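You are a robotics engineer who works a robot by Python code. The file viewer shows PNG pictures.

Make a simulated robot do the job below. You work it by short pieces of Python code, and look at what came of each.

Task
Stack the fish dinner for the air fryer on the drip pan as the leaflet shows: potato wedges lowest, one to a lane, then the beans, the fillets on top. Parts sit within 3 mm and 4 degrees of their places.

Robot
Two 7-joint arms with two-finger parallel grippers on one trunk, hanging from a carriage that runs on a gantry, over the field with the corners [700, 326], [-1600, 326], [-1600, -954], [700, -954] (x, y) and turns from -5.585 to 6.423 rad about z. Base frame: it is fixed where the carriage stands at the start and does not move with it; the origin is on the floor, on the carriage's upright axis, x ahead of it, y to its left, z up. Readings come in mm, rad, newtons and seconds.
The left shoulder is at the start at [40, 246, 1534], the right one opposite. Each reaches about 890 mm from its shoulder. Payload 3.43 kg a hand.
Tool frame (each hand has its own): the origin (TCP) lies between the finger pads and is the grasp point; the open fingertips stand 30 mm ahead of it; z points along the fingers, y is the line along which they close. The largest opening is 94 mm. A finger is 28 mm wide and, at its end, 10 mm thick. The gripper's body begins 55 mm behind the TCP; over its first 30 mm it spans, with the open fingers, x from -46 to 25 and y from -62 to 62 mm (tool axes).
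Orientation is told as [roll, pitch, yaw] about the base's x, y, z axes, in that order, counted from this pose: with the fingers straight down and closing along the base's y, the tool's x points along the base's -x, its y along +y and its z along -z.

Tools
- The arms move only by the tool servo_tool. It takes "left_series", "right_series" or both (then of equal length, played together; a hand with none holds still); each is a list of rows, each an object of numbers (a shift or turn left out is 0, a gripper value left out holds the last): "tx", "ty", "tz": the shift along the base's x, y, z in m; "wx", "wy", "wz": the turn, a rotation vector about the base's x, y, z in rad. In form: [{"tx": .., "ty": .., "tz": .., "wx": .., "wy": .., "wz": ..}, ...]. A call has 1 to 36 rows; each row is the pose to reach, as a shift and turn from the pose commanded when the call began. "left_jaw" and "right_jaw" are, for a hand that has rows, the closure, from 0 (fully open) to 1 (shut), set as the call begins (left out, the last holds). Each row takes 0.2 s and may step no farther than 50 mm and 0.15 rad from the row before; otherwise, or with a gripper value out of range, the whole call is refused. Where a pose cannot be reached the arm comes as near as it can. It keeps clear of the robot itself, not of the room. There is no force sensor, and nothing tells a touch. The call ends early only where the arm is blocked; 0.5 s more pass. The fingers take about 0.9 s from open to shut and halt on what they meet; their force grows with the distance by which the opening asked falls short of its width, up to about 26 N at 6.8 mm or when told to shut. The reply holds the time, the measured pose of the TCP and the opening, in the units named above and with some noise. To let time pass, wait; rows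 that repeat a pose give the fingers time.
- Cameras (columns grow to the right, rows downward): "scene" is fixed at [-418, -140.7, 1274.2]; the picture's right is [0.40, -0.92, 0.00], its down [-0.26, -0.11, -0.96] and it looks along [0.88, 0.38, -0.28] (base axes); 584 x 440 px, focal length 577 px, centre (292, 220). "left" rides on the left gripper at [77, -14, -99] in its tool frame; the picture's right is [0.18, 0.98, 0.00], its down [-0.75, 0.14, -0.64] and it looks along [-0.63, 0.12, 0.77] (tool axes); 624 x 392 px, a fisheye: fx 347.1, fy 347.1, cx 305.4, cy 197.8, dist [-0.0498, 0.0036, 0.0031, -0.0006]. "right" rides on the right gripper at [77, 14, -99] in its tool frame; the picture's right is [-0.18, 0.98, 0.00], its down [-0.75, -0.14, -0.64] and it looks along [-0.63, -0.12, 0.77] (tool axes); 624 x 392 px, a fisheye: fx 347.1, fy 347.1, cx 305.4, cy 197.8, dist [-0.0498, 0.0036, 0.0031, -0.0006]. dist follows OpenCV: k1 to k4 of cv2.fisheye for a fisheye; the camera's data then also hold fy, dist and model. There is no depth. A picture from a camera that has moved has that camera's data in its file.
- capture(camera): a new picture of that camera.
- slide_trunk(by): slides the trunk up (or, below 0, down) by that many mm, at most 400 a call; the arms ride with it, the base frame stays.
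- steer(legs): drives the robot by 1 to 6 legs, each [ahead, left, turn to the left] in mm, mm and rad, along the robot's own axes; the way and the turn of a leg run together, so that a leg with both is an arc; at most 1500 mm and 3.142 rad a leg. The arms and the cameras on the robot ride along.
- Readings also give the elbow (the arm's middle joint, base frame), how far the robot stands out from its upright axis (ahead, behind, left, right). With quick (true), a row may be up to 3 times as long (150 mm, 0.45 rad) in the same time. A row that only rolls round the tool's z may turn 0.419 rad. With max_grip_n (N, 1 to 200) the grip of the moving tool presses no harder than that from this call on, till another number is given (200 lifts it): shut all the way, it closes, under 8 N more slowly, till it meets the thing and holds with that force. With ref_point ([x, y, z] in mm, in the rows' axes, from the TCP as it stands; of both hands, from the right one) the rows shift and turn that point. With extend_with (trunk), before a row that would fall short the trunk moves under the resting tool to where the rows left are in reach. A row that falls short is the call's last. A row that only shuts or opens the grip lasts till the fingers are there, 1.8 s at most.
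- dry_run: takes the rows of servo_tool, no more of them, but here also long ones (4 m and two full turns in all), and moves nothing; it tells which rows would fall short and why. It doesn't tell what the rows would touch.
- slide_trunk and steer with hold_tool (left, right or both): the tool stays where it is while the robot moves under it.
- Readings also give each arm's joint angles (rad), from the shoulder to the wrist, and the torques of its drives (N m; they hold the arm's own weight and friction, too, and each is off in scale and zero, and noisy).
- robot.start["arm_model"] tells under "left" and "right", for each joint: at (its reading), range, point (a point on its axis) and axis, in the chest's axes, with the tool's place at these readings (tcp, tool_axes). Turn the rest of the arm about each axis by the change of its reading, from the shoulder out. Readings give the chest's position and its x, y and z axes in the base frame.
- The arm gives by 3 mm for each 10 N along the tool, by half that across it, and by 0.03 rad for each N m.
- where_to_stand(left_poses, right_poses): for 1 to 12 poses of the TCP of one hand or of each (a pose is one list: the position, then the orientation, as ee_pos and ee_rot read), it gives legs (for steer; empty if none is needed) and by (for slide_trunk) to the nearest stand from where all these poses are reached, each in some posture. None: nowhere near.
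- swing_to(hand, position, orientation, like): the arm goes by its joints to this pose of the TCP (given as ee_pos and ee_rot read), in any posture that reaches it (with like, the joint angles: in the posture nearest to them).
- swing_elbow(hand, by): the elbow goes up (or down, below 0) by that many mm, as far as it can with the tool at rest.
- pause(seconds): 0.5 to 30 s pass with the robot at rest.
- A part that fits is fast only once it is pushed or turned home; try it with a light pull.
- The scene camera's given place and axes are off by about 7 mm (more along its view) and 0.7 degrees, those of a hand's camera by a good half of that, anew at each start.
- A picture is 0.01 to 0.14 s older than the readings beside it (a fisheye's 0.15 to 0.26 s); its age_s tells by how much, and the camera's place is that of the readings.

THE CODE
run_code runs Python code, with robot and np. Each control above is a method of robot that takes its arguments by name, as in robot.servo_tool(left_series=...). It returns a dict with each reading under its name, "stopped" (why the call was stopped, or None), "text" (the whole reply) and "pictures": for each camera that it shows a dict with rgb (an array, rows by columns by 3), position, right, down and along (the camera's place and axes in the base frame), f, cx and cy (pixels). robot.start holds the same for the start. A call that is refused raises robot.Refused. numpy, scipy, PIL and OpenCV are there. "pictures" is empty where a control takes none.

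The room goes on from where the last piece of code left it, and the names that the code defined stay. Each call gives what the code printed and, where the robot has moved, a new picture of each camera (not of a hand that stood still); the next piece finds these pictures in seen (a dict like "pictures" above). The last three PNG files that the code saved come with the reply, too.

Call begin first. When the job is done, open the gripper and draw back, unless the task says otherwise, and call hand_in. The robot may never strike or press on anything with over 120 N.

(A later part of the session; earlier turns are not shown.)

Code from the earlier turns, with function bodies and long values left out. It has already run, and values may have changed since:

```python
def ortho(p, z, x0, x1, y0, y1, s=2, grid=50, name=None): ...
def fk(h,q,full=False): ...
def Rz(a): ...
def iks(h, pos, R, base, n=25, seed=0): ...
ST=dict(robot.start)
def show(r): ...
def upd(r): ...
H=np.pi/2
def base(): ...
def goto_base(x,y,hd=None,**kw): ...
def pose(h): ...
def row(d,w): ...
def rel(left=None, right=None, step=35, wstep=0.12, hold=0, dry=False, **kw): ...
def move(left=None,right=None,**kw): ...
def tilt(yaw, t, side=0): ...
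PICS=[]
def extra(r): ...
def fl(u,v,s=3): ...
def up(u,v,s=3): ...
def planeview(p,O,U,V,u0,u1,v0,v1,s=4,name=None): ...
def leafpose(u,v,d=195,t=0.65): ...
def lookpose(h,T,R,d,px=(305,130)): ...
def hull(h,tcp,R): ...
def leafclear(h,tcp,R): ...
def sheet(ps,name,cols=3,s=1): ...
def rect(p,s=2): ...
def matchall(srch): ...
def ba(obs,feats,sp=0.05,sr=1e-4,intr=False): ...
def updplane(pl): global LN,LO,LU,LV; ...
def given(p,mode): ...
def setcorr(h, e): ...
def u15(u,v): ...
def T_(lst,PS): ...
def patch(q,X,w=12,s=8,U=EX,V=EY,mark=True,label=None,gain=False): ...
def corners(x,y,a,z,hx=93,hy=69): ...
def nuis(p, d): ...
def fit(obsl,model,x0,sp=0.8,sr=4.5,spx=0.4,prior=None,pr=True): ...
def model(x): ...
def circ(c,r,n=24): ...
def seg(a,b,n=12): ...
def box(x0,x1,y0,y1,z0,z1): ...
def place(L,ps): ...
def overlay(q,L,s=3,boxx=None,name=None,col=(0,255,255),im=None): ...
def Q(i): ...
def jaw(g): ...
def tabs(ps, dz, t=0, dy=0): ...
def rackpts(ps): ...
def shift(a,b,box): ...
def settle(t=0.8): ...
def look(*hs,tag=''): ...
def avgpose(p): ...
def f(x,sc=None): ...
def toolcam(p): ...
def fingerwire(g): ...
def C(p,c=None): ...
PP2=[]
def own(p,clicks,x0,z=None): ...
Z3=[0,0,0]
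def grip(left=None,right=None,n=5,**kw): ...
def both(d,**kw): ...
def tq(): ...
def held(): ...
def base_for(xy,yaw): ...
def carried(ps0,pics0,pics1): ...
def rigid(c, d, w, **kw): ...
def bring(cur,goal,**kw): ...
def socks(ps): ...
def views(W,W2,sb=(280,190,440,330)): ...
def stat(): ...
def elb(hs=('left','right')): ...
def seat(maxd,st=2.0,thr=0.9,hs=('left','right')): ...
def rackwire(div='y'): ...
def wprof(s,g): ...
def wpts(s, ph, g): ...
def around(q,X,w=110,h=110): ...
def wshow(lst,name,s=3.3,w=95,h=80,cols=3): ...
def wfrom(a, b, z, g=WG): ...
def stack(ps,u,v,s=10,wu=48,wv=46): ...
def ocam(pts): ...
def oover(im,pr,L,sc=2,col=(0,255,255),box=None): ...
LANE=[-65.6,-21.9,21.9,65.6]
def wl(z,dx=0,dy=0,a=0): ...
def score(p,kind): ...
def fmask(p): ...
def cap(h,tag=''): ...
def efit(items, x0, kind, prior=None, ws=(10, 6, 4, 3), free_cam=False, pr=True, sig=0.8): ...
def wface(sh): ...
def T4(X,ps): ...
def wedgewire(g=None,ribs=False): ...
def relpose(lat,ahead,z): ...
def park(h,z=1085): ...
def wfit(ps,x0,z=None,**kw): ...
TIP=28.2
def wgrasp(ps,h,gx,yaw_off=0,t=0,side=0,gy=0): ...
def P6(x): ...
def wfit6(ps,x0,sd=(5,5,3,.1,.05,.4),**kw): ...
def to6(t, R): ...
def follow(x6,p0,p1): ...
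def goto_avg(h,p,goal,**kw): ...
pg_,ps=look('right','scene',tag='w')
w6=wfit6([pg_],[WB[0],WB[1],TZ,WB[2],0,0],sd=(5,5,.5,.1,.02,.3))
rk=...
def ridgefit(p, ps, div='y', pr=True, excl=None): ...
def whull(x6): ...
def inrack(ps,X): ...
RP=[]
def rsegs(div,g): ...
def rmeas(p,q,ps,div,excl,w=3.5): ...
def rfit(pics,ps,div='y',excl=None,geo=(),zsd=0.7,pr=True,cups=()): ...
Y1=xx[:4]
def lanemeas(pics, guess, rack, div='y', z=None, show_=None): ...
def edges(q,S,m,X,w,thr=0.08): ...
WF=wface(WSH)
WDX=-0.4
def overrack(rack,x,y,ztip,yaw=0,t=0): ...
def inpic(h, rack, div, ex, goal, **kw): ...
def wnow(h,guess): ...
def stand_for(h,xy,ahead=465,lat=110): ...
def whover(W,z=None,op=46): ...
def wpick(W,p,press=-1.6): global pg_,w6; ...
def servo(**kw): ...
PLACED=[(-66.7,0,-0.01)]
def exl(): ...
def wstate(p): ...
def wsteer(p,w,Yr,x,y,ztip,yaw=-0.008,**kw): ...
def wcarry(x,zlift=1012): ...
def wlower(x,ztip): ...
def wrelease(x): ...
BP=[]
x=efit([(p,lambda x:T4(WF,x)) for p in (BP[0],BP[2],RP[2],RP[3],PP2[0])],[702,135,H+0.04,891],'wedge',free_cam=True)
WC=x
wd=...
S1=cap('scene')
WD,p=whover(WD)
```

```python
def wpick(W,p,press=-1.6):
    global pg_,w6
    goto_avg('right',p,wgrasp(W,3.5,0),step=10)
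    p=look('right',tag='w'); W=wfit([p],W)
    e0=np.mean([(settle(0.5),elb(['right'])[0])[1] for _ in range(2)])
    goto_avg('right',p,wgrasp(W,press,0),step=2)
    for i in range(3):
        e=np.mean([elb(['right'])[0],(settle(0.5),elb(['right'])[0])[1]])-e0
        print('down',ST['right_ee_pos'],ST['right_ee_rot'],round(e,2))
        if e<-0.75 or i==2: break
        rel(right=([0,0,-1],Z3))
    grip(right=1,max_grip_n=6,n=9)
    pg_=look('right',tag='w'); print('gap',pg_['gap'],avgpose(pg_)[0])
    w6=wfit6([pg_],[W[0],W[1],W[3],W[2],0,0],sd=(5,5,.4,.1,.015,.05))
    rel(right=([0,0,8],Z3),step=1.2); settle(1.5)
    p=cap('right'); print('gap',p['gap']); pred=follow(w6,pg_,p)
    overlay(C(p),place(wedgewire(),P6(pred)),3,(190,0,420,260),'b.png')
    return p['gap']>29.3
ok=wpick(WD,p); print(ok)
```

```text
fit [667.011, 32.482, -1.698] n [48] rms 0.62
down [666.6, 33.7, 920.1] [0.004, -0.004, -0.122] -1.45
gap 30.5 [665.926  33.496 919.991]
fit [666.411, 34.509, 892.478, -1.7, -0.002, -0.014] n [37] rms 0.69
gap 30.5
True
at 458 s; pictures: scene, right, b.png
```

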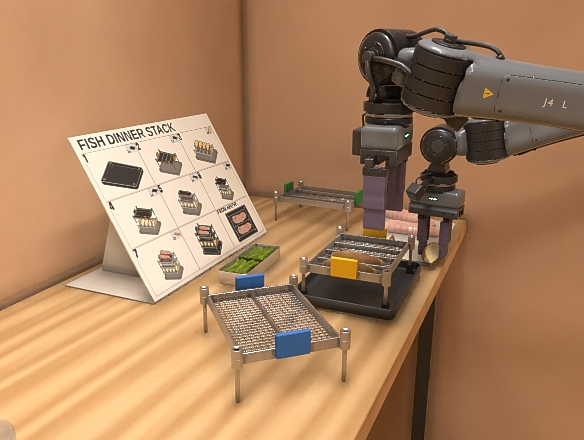

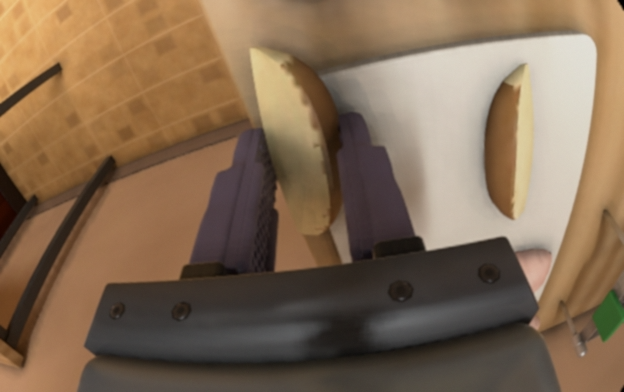

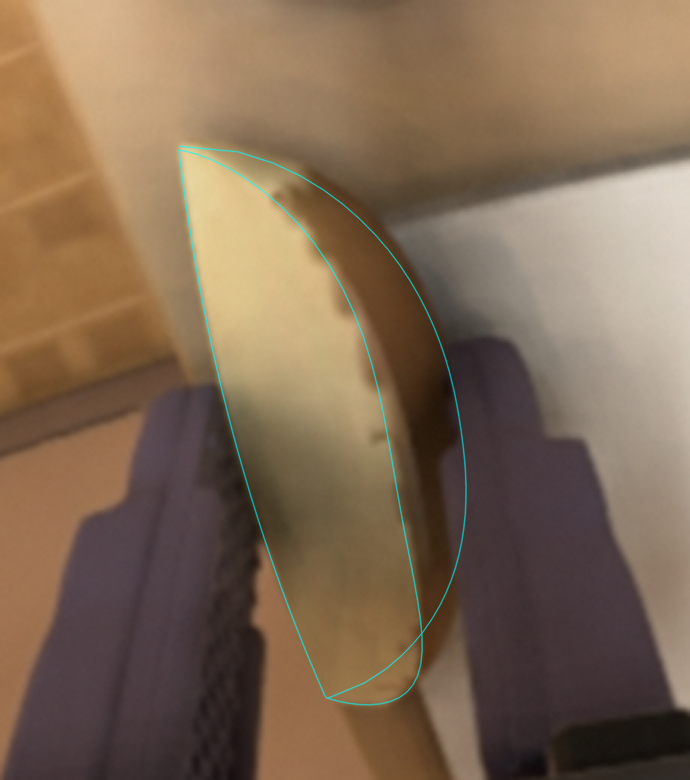

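```python
rel(right=([10,35,10],Z3),step=8)
wcarry(LANE[2]+WDX); wlower(LANE[2]+WDX,-12.0)
```

```text
wedge [18.44  0.97 25.  ] pred [18.51  1.36 24.98] yaw -0.006 tcp [19.52  0.73 52.49] gap 30.6 [485.24 126.87   0.01 958.62]
wedge [22.13 -0.18 13.26] pred [22.19  0.37 13.25] yaw -0.01 tcp [23.2  -0.27 40.76] gap 30.6 [485.52 127.3    0.01 958.27]
wedge [21.59 -0.02 -8.59] pred [21.5   0.34 -8.63] yaw -0.005 tcp [22.49 -0.28 18.88] gap 30.6 [484.88 127.01   0.01 958.93]
wedge [ 21.28   0.11 -11.47] pred [ 21.24   0.24 -11.51] yaw -0.006 tcp [22.25 -0.34 16.  ] gap 30.6 [485.01 125.74   0.01 958.71]
[-0.07]
at 473 s; pictures: scene, right, left, b.png
```

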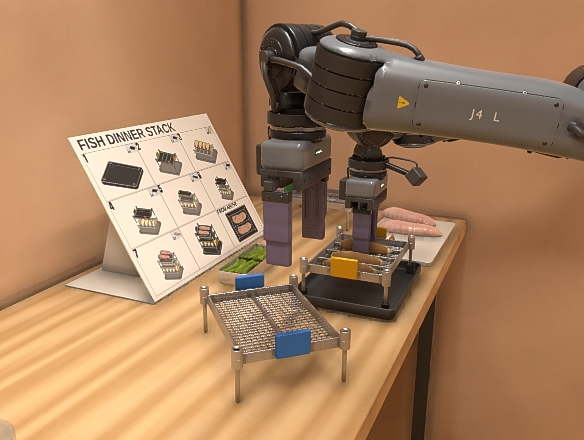

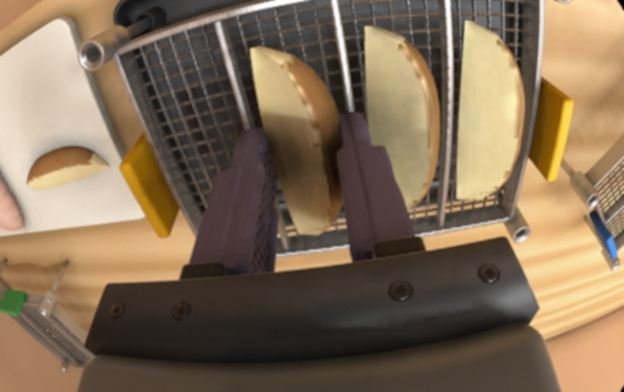

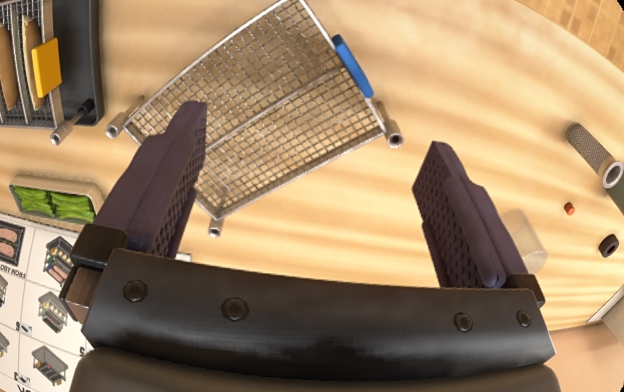

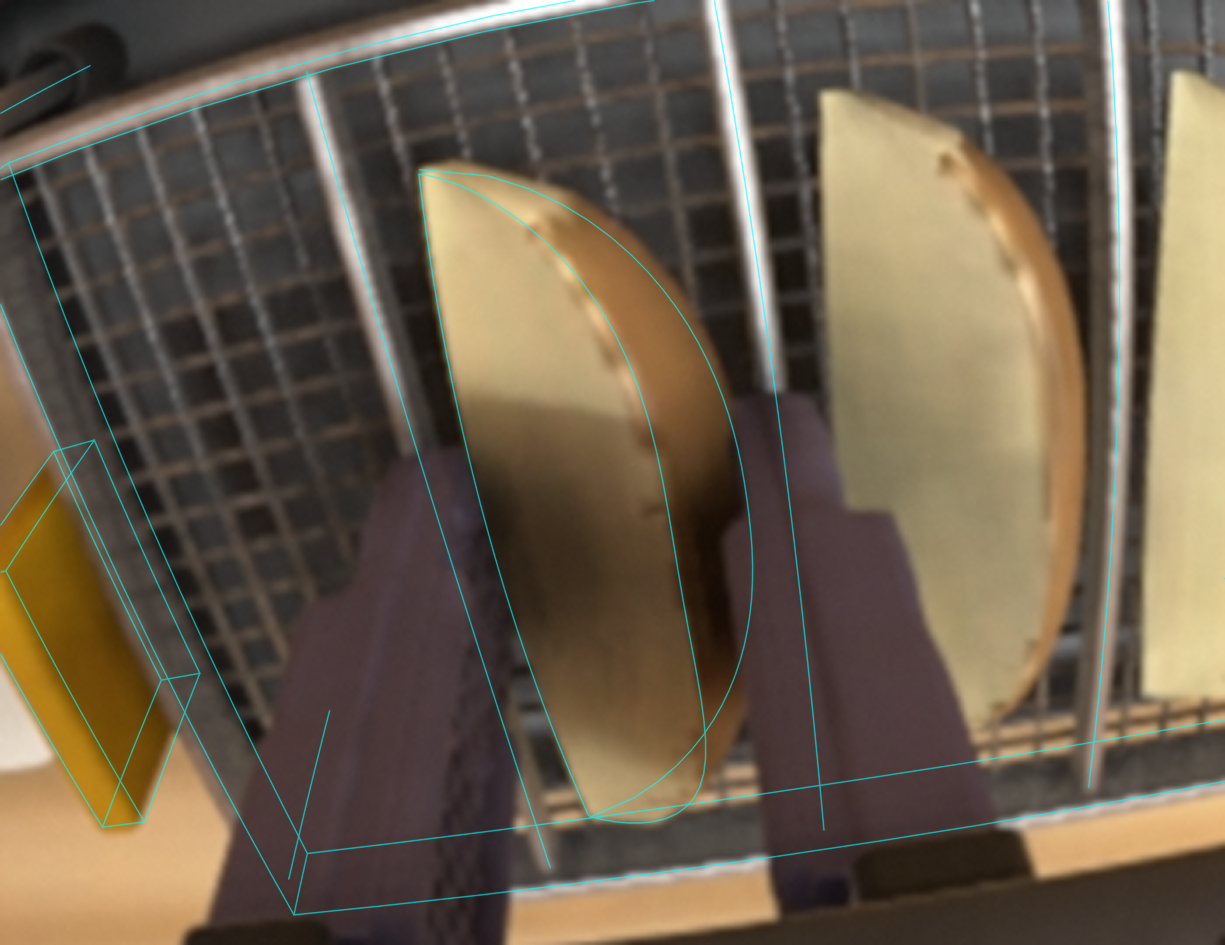

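```python
import inspect
m=wrelease(LANE[2])
print(m)
```

```text
183 [485.64 126.34   0.01 959.19] [[-66.63, 0.07, -0.01], [-22.84, 2.24, -0.01], [21.36, 1.7, -0.0]]
[[-66.632   0.072  -0.012]
 [-22.843   2.239  -0.005]
 [ 21.361   1.701  -0.004]]
at 478 s; pictures: scene, right, a.png
```

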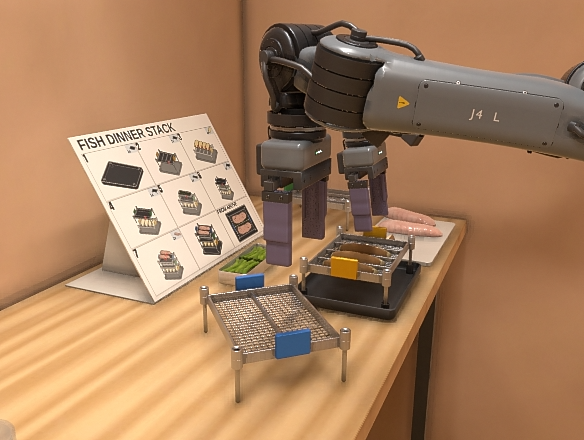

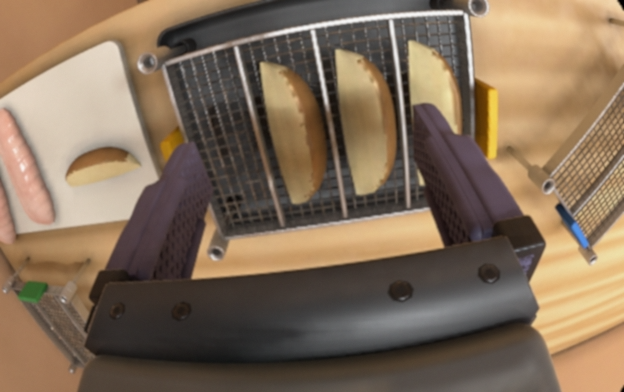

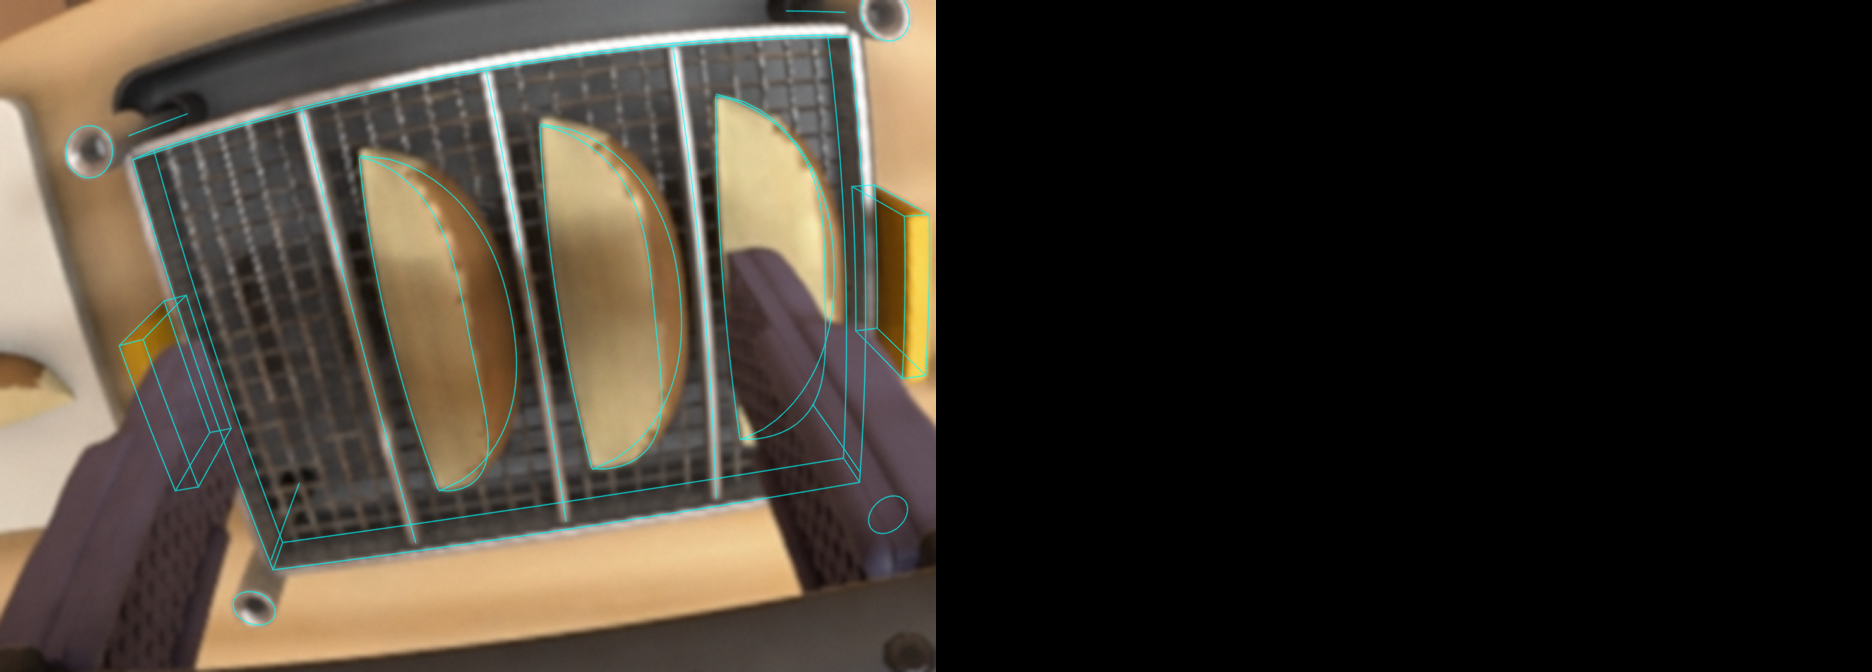

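```python
PLACED.append((21.3,0.5,0))
print(pose('right'),base())
move(right=(rk(Y1,20,10,90),[0,0,H]))
stand_for('right',WC[:2],470,110)
WC,p=whover(WC)
print(WC,base())
```

```text
(array([ 497. ,  115.9, 1029.2]), array([[ 0.007, -1.   ,  0.003],
       [-0.989, -0.008, -0.148],
       [ 0.148, -0.002, -0.989]])) (np.float64(385.5), np.float64(-375.9), np.float64(1.5727963241282363), np.float64(1533.2))
fit [702.891, 134.038, 1.61] n [56] rms 0.56
[702.891 134.038   1.61  892.5  ] (np.float64(594.5), np.float64(-336.8), np.float64(1.574196313693654), np.float64(1533.7))
at 488 s; pictures: scene, right, left, a.png
```

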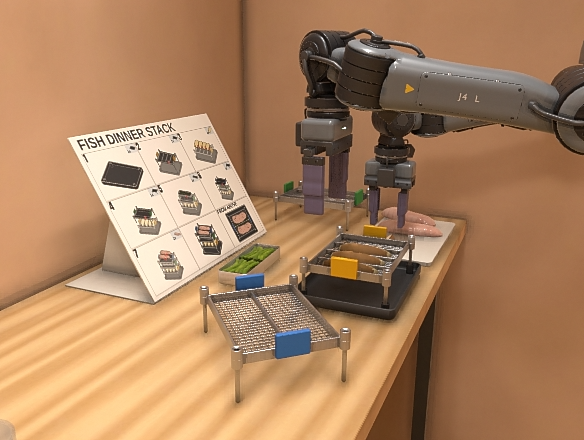

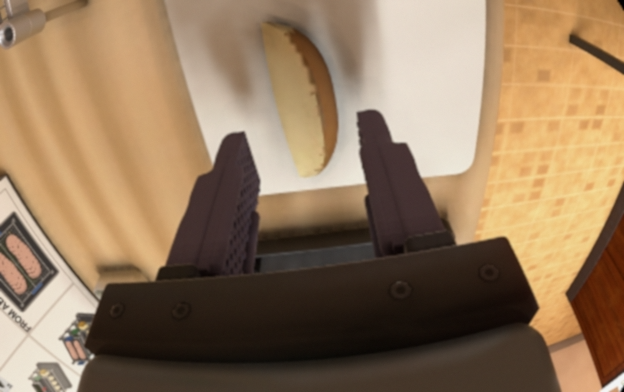

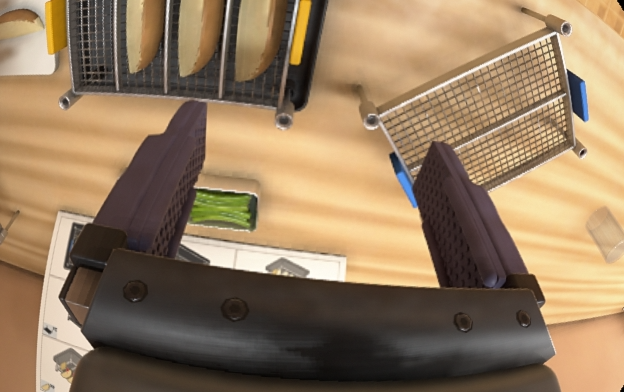

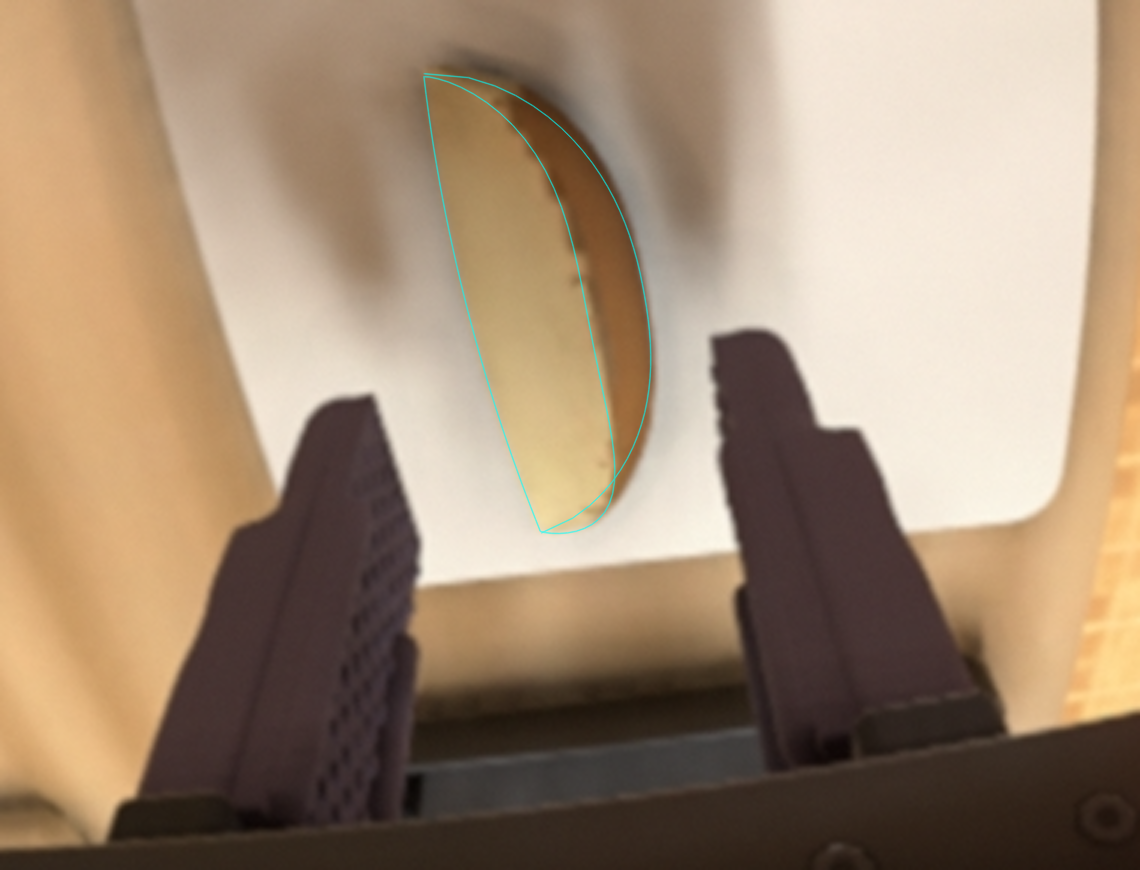

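```python
r=wpick(WC,p)
print(type(r))
```

```text
fit [702.799, 134.712, 1.608] n [41] rms 0.53
down [703.0, 135.0, 920.6] [0.001, -0.003, -3.105] -1.02
gap 30.3 [702.066 135.656 920.189]
fit [703.452, 134.641, 892.542, 1.601, 0.001, -0.021] n [37] rms 0.5
gap 30.3
<class 'bool'>
at 500 s; pictures: scene, right, b.png
```

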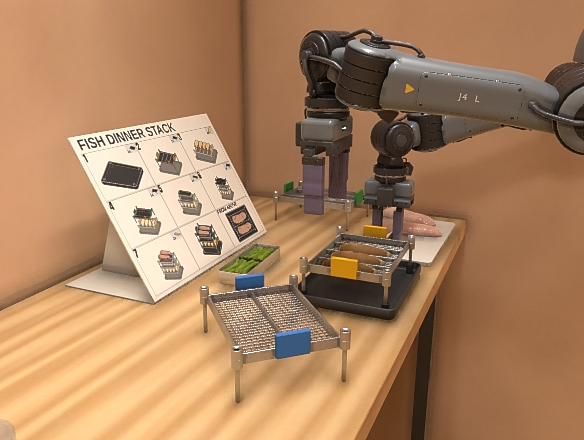

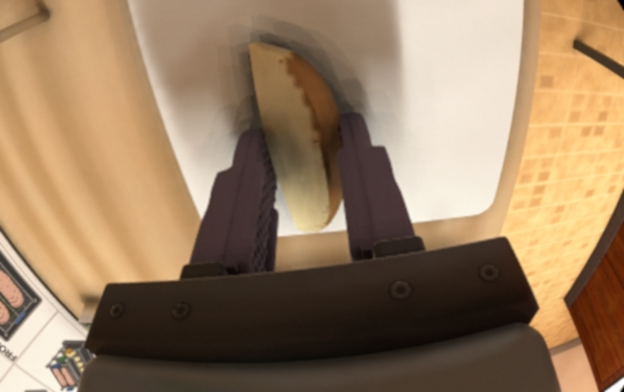

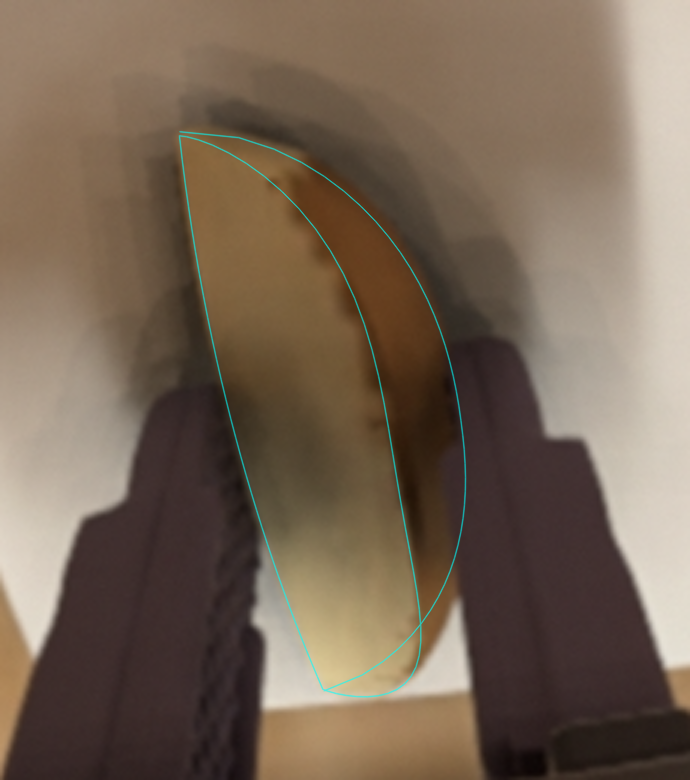

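```python
wcarry(61.4)
p=look('right',tag='w'); w,Yr=wstate(p); wsteer(p,w,Yr,61.4,0,13,step=8)
p=look('right',tag='w'); w,Yr=wstate(p); wsteer(p,w,Yr,61.4,0,12)
p=look('right',tag='w'); w,Yr=wstate(p)
overlay(C(p),place(wedgewire(),P6(w))+place(rackwire(),Yr),3.5,(130,0,480,270),'b.png')
```

```text
wedge [62.42 -1.72 25.08] pred [62.25 -1.61 25.04] yaw -0.005 tcp [63.46 -0.31 52.69] gap 30.4 [486.13 126.6    0.01 959.01]
wedge [62.59 -0.84 14.53] pred [62.41 -0.12 14.53] yaw -0.009 tcp [63.64  1.16 42.18] gap 30.4 [485.49 126.88   0.02 958.98]
wedge [62.21  0.35 12.24] pred [61.97  1.03 12.24] yaw -0.008 tcp [63.18  2.31 39.88] gap 30.4 [485.85 126.59   0.01 958.89]
at 513 s; pictures: scene, right, left, b.png
```

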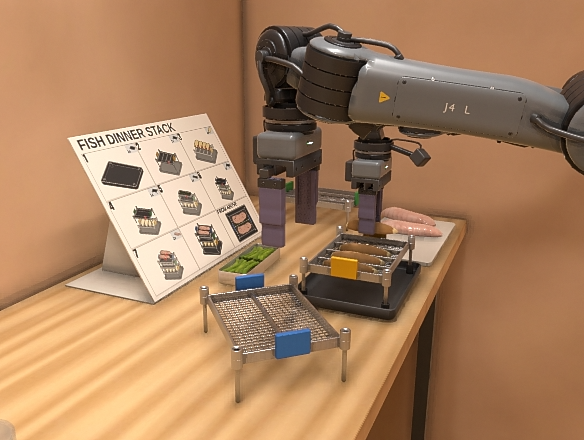

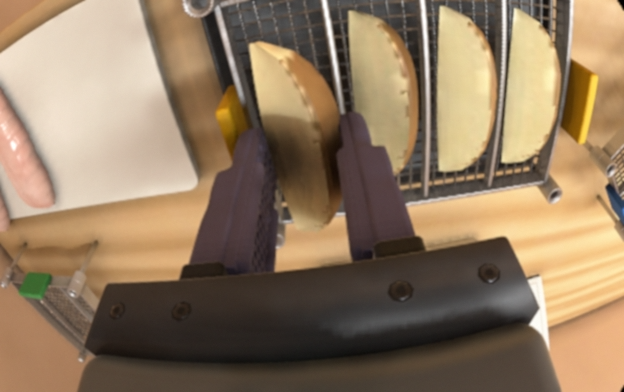

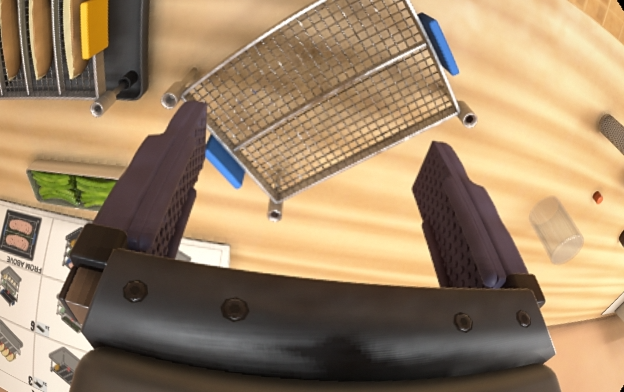

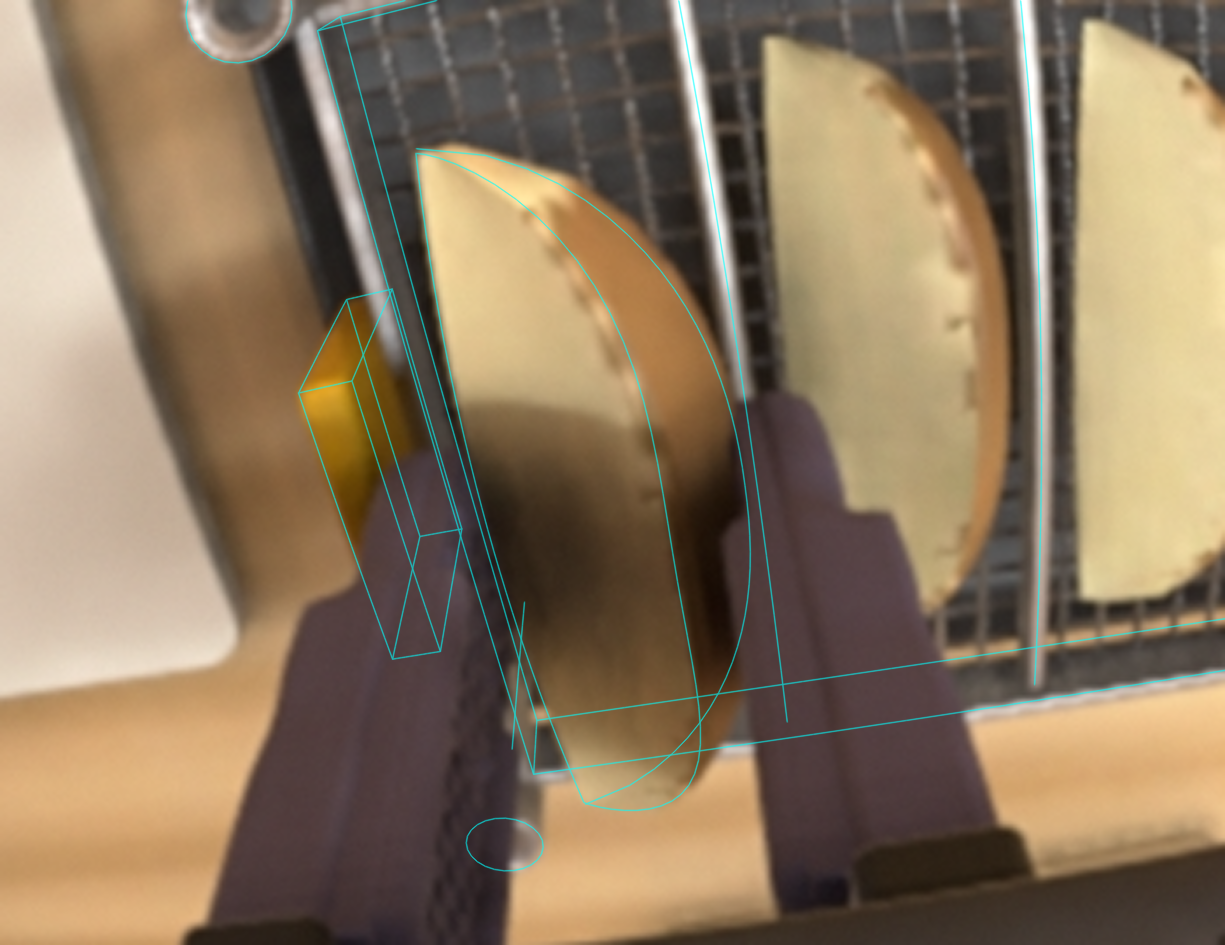

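```python
e0=elb(['right'])
wsteer(p,w,Yr,61.3,0,-5,step=5)
p=look('right',tag='w'); w,Yr=wstate(p); print(elb(['right'])-e0)
wsteer(p,w,Yr,61.6,0,-9)
p=look('right',tag='w'); w,Yr=wstate(p); print(elb(['right'])-e0)
overlay(C(p),place(wedgewire(),P6(w))+place(rackwire(),Yr),3.5,(130,0,480,270),'b.png')
```

```text
wedge [60.93  1.24 -5.59] pred [60.8   1.47 -5.63] yaw -0.002 tcp [62.04  2.74 22.02] gap 30.4 [485.5  125.77   0.01 959.93]
[-0.21]
wedge [61.25 -0.4  -7.31] pred [61.16 -0.05 -7.34] yaw -0.013 tcp [62.34  1.2  20.31] gap 30.4 [486.83 126.07   0.01 959.7 ]
[-0.21]
at 516 s; pictures: scene, right, b.png
```

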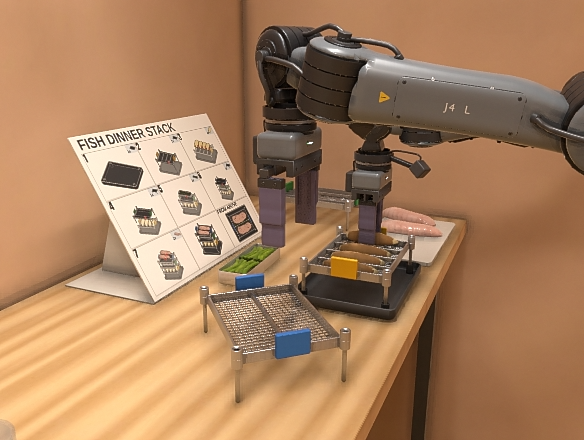

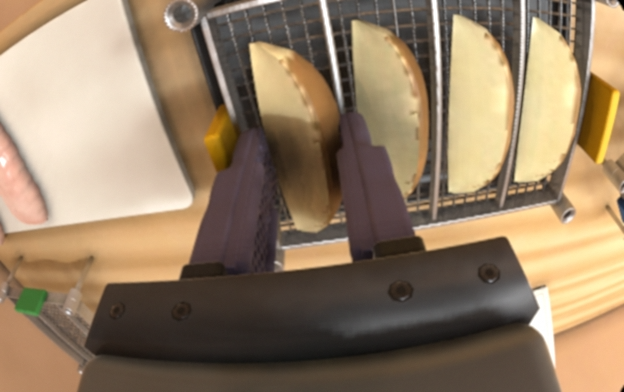

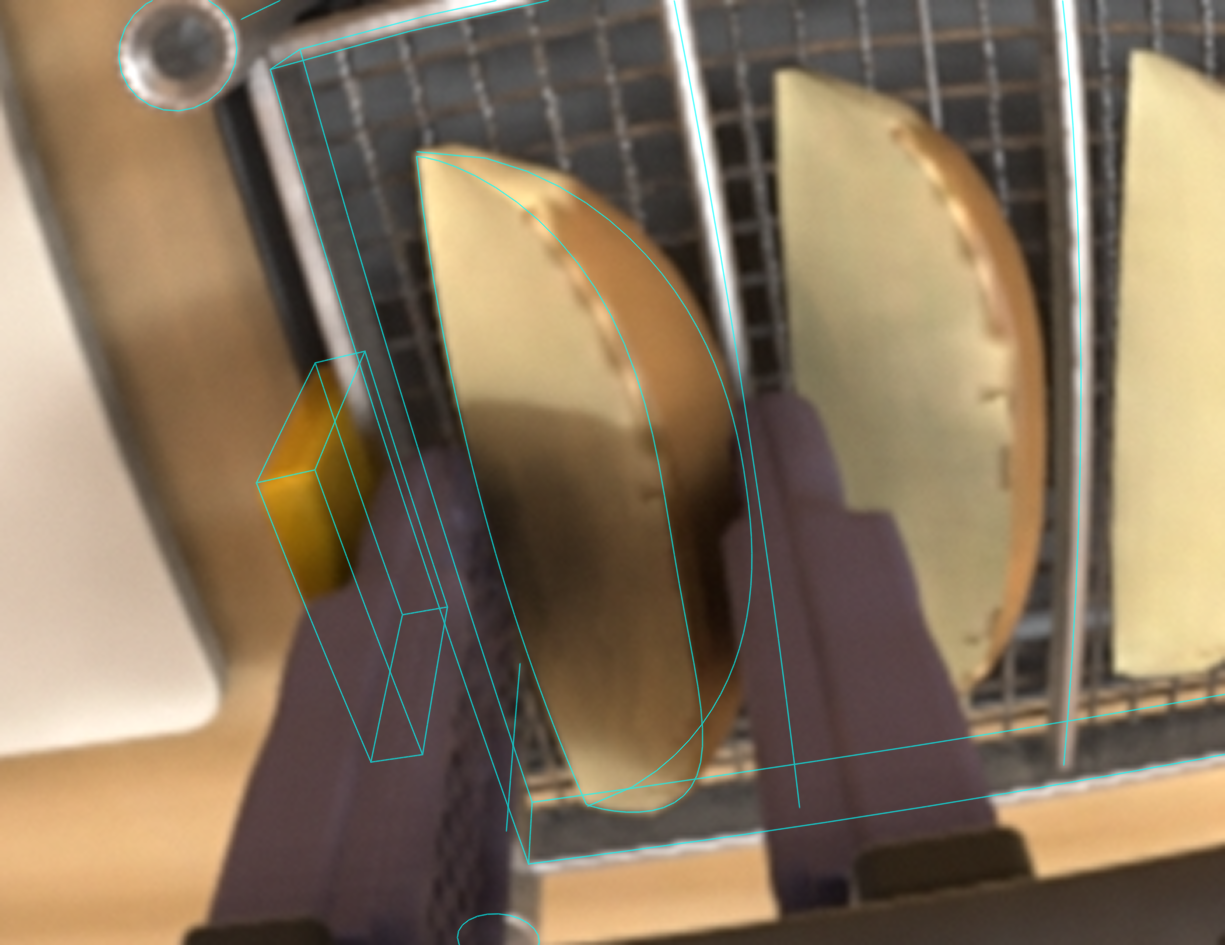

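```python
wsteer(p,w,Yr,61.9,0,-9.3)
p=look('right',tag='w'); w,Yr=wstate(p); print(elb(['right'])-e0)
if inrack(Yr,w[:3])[0]>61.3:
    m=wrelease(62); print(m)
```

```text
wedge [61.27  0.17 -9.67] pred [61.09  0.37 -9.68] yaw -0.004 tcp [62.29  1.68 17.96] gap 30.4 [486.02 126.51   0.01 959.27]
[-0.5]
at 517 s; pictures: scene
```

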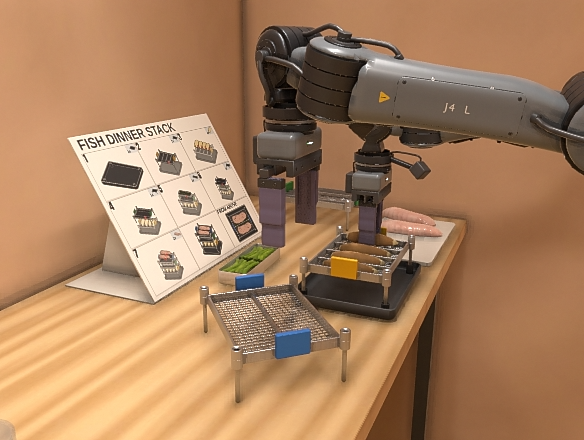

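```python
rel(right=([0.8,0,1.0],Z3))
p=look('right',tag='w'); w,Yr=wstate(p); print(elb(['right'])-e0)
if inrack(Yr,w[:3])[0]>61.3:
    m=wrelease(62); print(m)
```

```text
wedge [62.35 -0.39 -8.73] pred [62.14 -0.1  -8.75] yaw -0.003 tcp [63.3   1.21 18.89] gap 30.4 [485.8  125.72   0.01 959.16]
[-0.23]
195 [486.   126.52   0.01 960.12] [[-67.66, -0.02, 0.01], [-23.08, 0.07, -0.02], [21.23, 1.74, -0.0], [62.68, 0.62, -0.0]]
[[-67.662  -0.017   0.011]
 [-23.079   0.066  -0.018]
 [ 21.228   1.742  -0.005]
 [ 62.683   0.619  -0.003]]
at 523 s; pictures: scene, right, a.png
```

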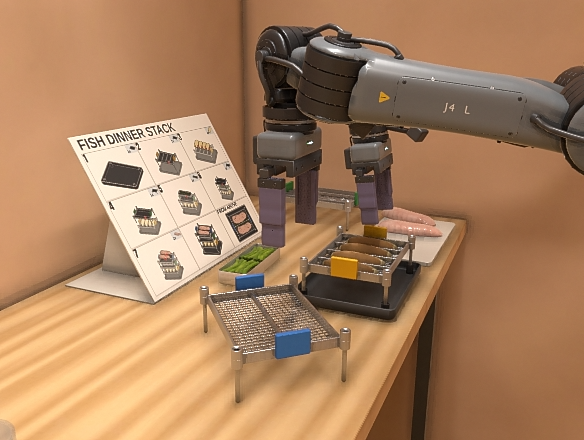

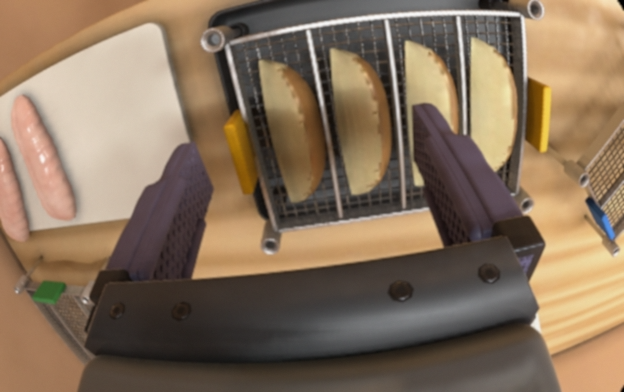

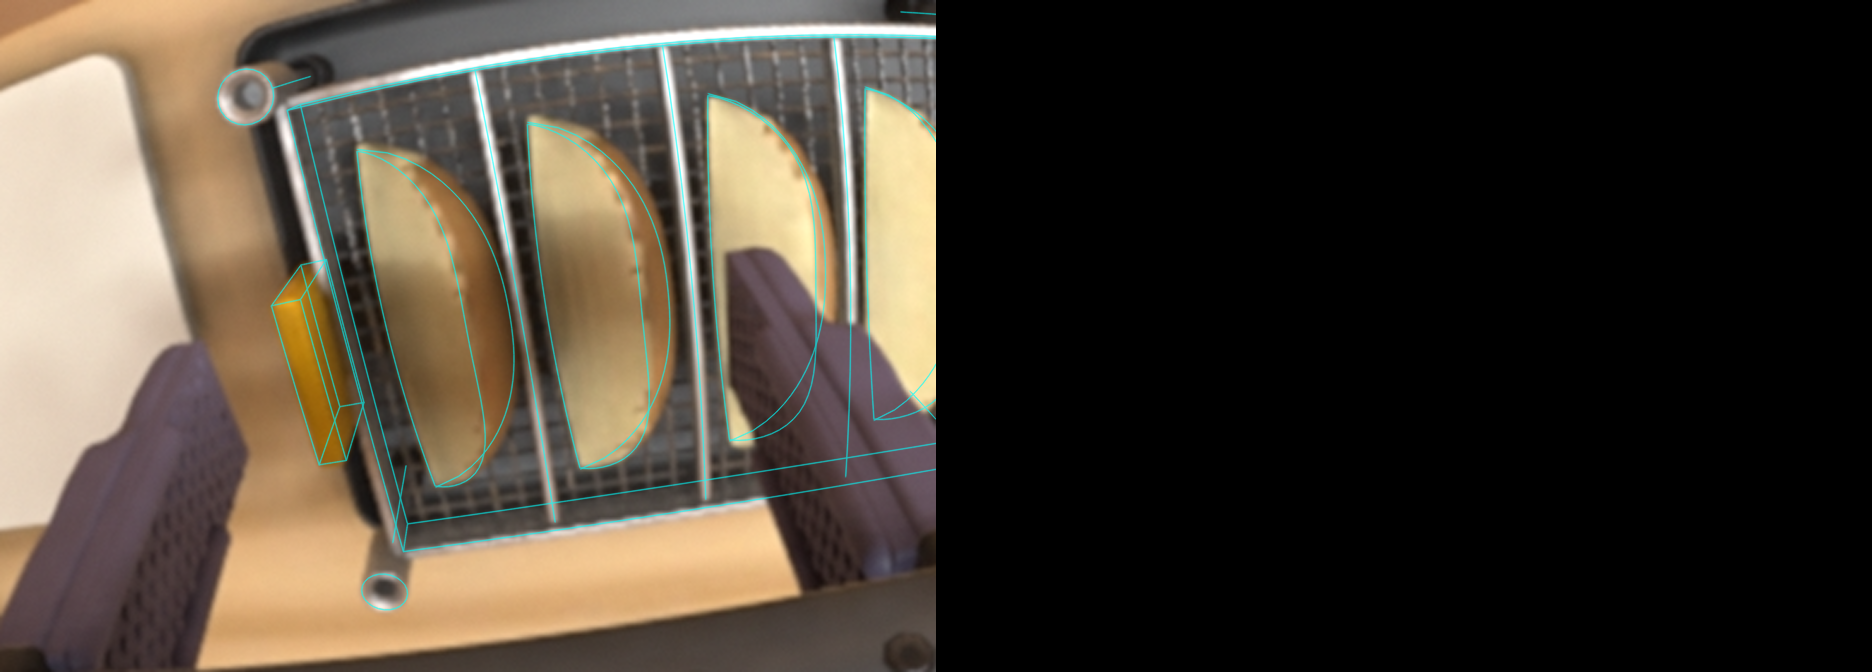

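```python
PLACED.append((62.7,0,0))
move(right=overrack(Y1,74.5,0,20,t=0),right_jaw=jaw(60))
p=look('right'); Yr,_=rfit([p],Y1,'y',exl(),zsd=1.5,pr=False); print(inrack(Yr,avgpose(p)[0]),p['gap'],Yr)
```

```text
[72.041  0.546 46.639] 63.6 [486.098 126.306   0.012 959.105]
at 526 s; pictures: scene, right
```

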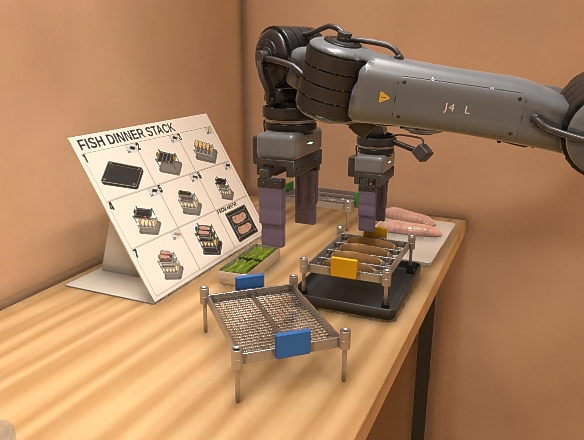

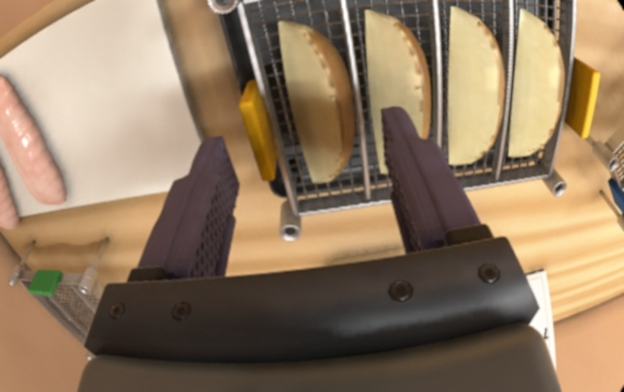

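```python
def tcpto(h,x,y,ztip,rack=None,div='y',excl=None,**kw):
    rack=Y1 if rack is None else rack
    p=look(h); Yr,_=rfit([p],rack,div,exl() if excl is None else excl,zsd=1.5,pr=False); t,R=avgpose(p)
    g=rk(Yr,x,y,ztip+TIP); rel(**{h:(g-t,Z3)},**kw)
def wnow(h,guess):
    p=look(h); m=lanemeas([p],guess,Y1,show_='a.png')[0]; Yr,_=rfit([p],Y1,'y',exl(),zsd=2,pr=False); print('  tcp',inrack(Yr,avgpose(p)[0]).round(2),p['gap']); return m
tcpto('right',77.3,0,12); e0=elb(['right'])
tcpto('right',77.3,0,-4,step=6)
tcpto('right',77.5,0,-10.3,step=4)
m=wnow('right',[PLACED[3]]); print(elb(['right'])-e0)
rel(right=([2.5,0,0],Z3),step=1.3)
m=wnow('right',[PLACED[3]])
```

```text
200 [487.2  125.4    0.01 959.54] [[62.59, 0.08, -0.01]]
  tcp [77.71  0.02 17.87] 60.9
[-0.06]
201 [486.79 126.2    0.01 959.  ] [[64.27, 0.18, -0.0]]
  tcp [80.26 -0.58 17.43] 60.9
at 533 s; pictures: scene, right, a.png
```

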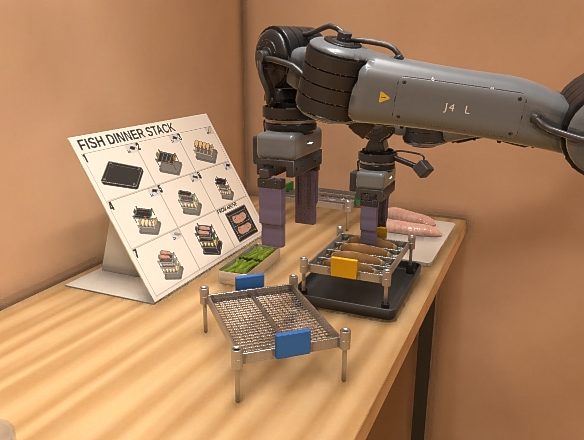

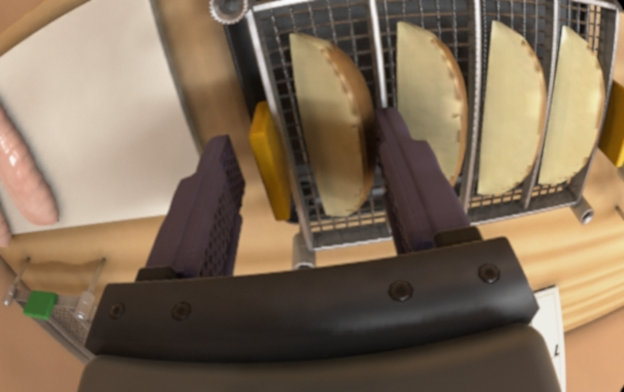

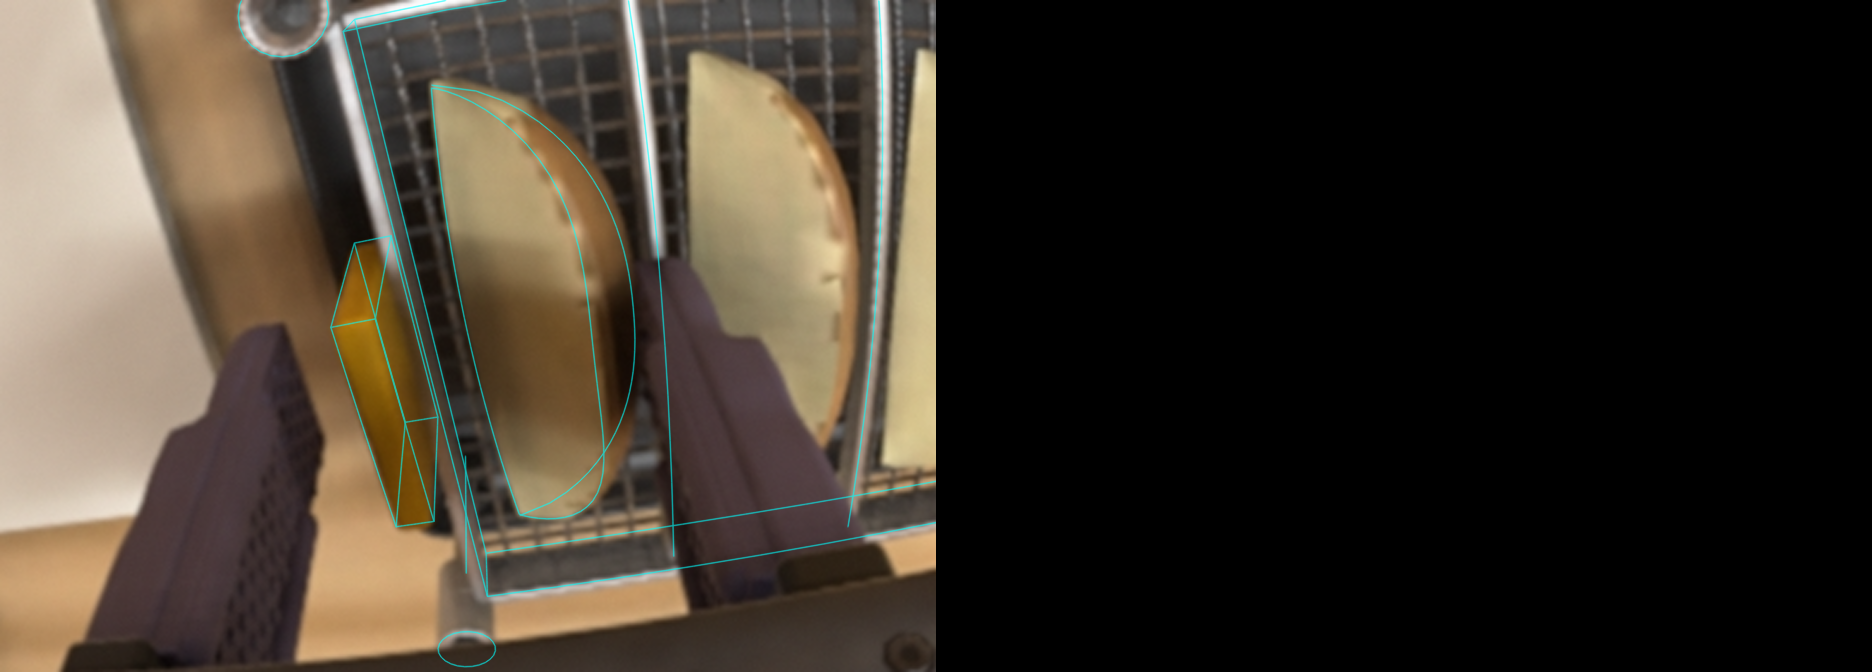

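```python
rel(right=([1.0,0,0],Z3))
PLACED[3]=(65,0,0)
m=wnow('right',[PLACED[3]])
if m[0][0]<64.7:
    rel(right=([65.3-m[0][0],0,0],Z3)); m=wnow('right',[PLACED[3]])
rel(right=([-2.5,0,1],Z3)); rel(right=([0,0,35],Z3),step=8)
WV=[]
for (x,y,z,t) in [(40,-20,55,-0.15),(-25,-20,55,-0.15)]:
    move(right=overrack(Y1,x,y,z,t=t),right_jaw=0); WV.append(look('right'))
m=lanemeas(WV,PLACED,Y1,show_='a.png')
```

```text
202 [485.95 125.87   0.01 959.8 ] [[65.18, 0.28, -0.01]]
  tcp [81.24 -0.41 17.55] 60.9
>> right hand out of reach, approached as far as the arm can: row 2 (row 2: the arm would meet the robot's body; short by 8.0 mm and 0.0 rad)
Traceback (most recent call last):
  File "code89", line 9, in <module>
    move(right=overrack(Y1,x,y,z,t=t),right_jaw=0); WV.append(look('right'))
    ~~~~^^^^^^^^^^^^^^^^^^^^^^^^^^^^^^^^^^^^^^^^^^
  File "code8", line 30, in move
    return rel(**D,**kw)
  File "code8", line 21, in rel
    r=servo(**ser,**kw); i0+=m
  File "code71", line 5, in servo
    if r['stopped'] or 'out of reach' in r['text']: raise RuntimeError('move fell short')
                                                    ^^^^^^^^^^^^^^^^^^^^^^^^^^^^^^^^^^^^^
RuntimeError: move fell short
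at 539 s; pictures: scene, right, a.png
```

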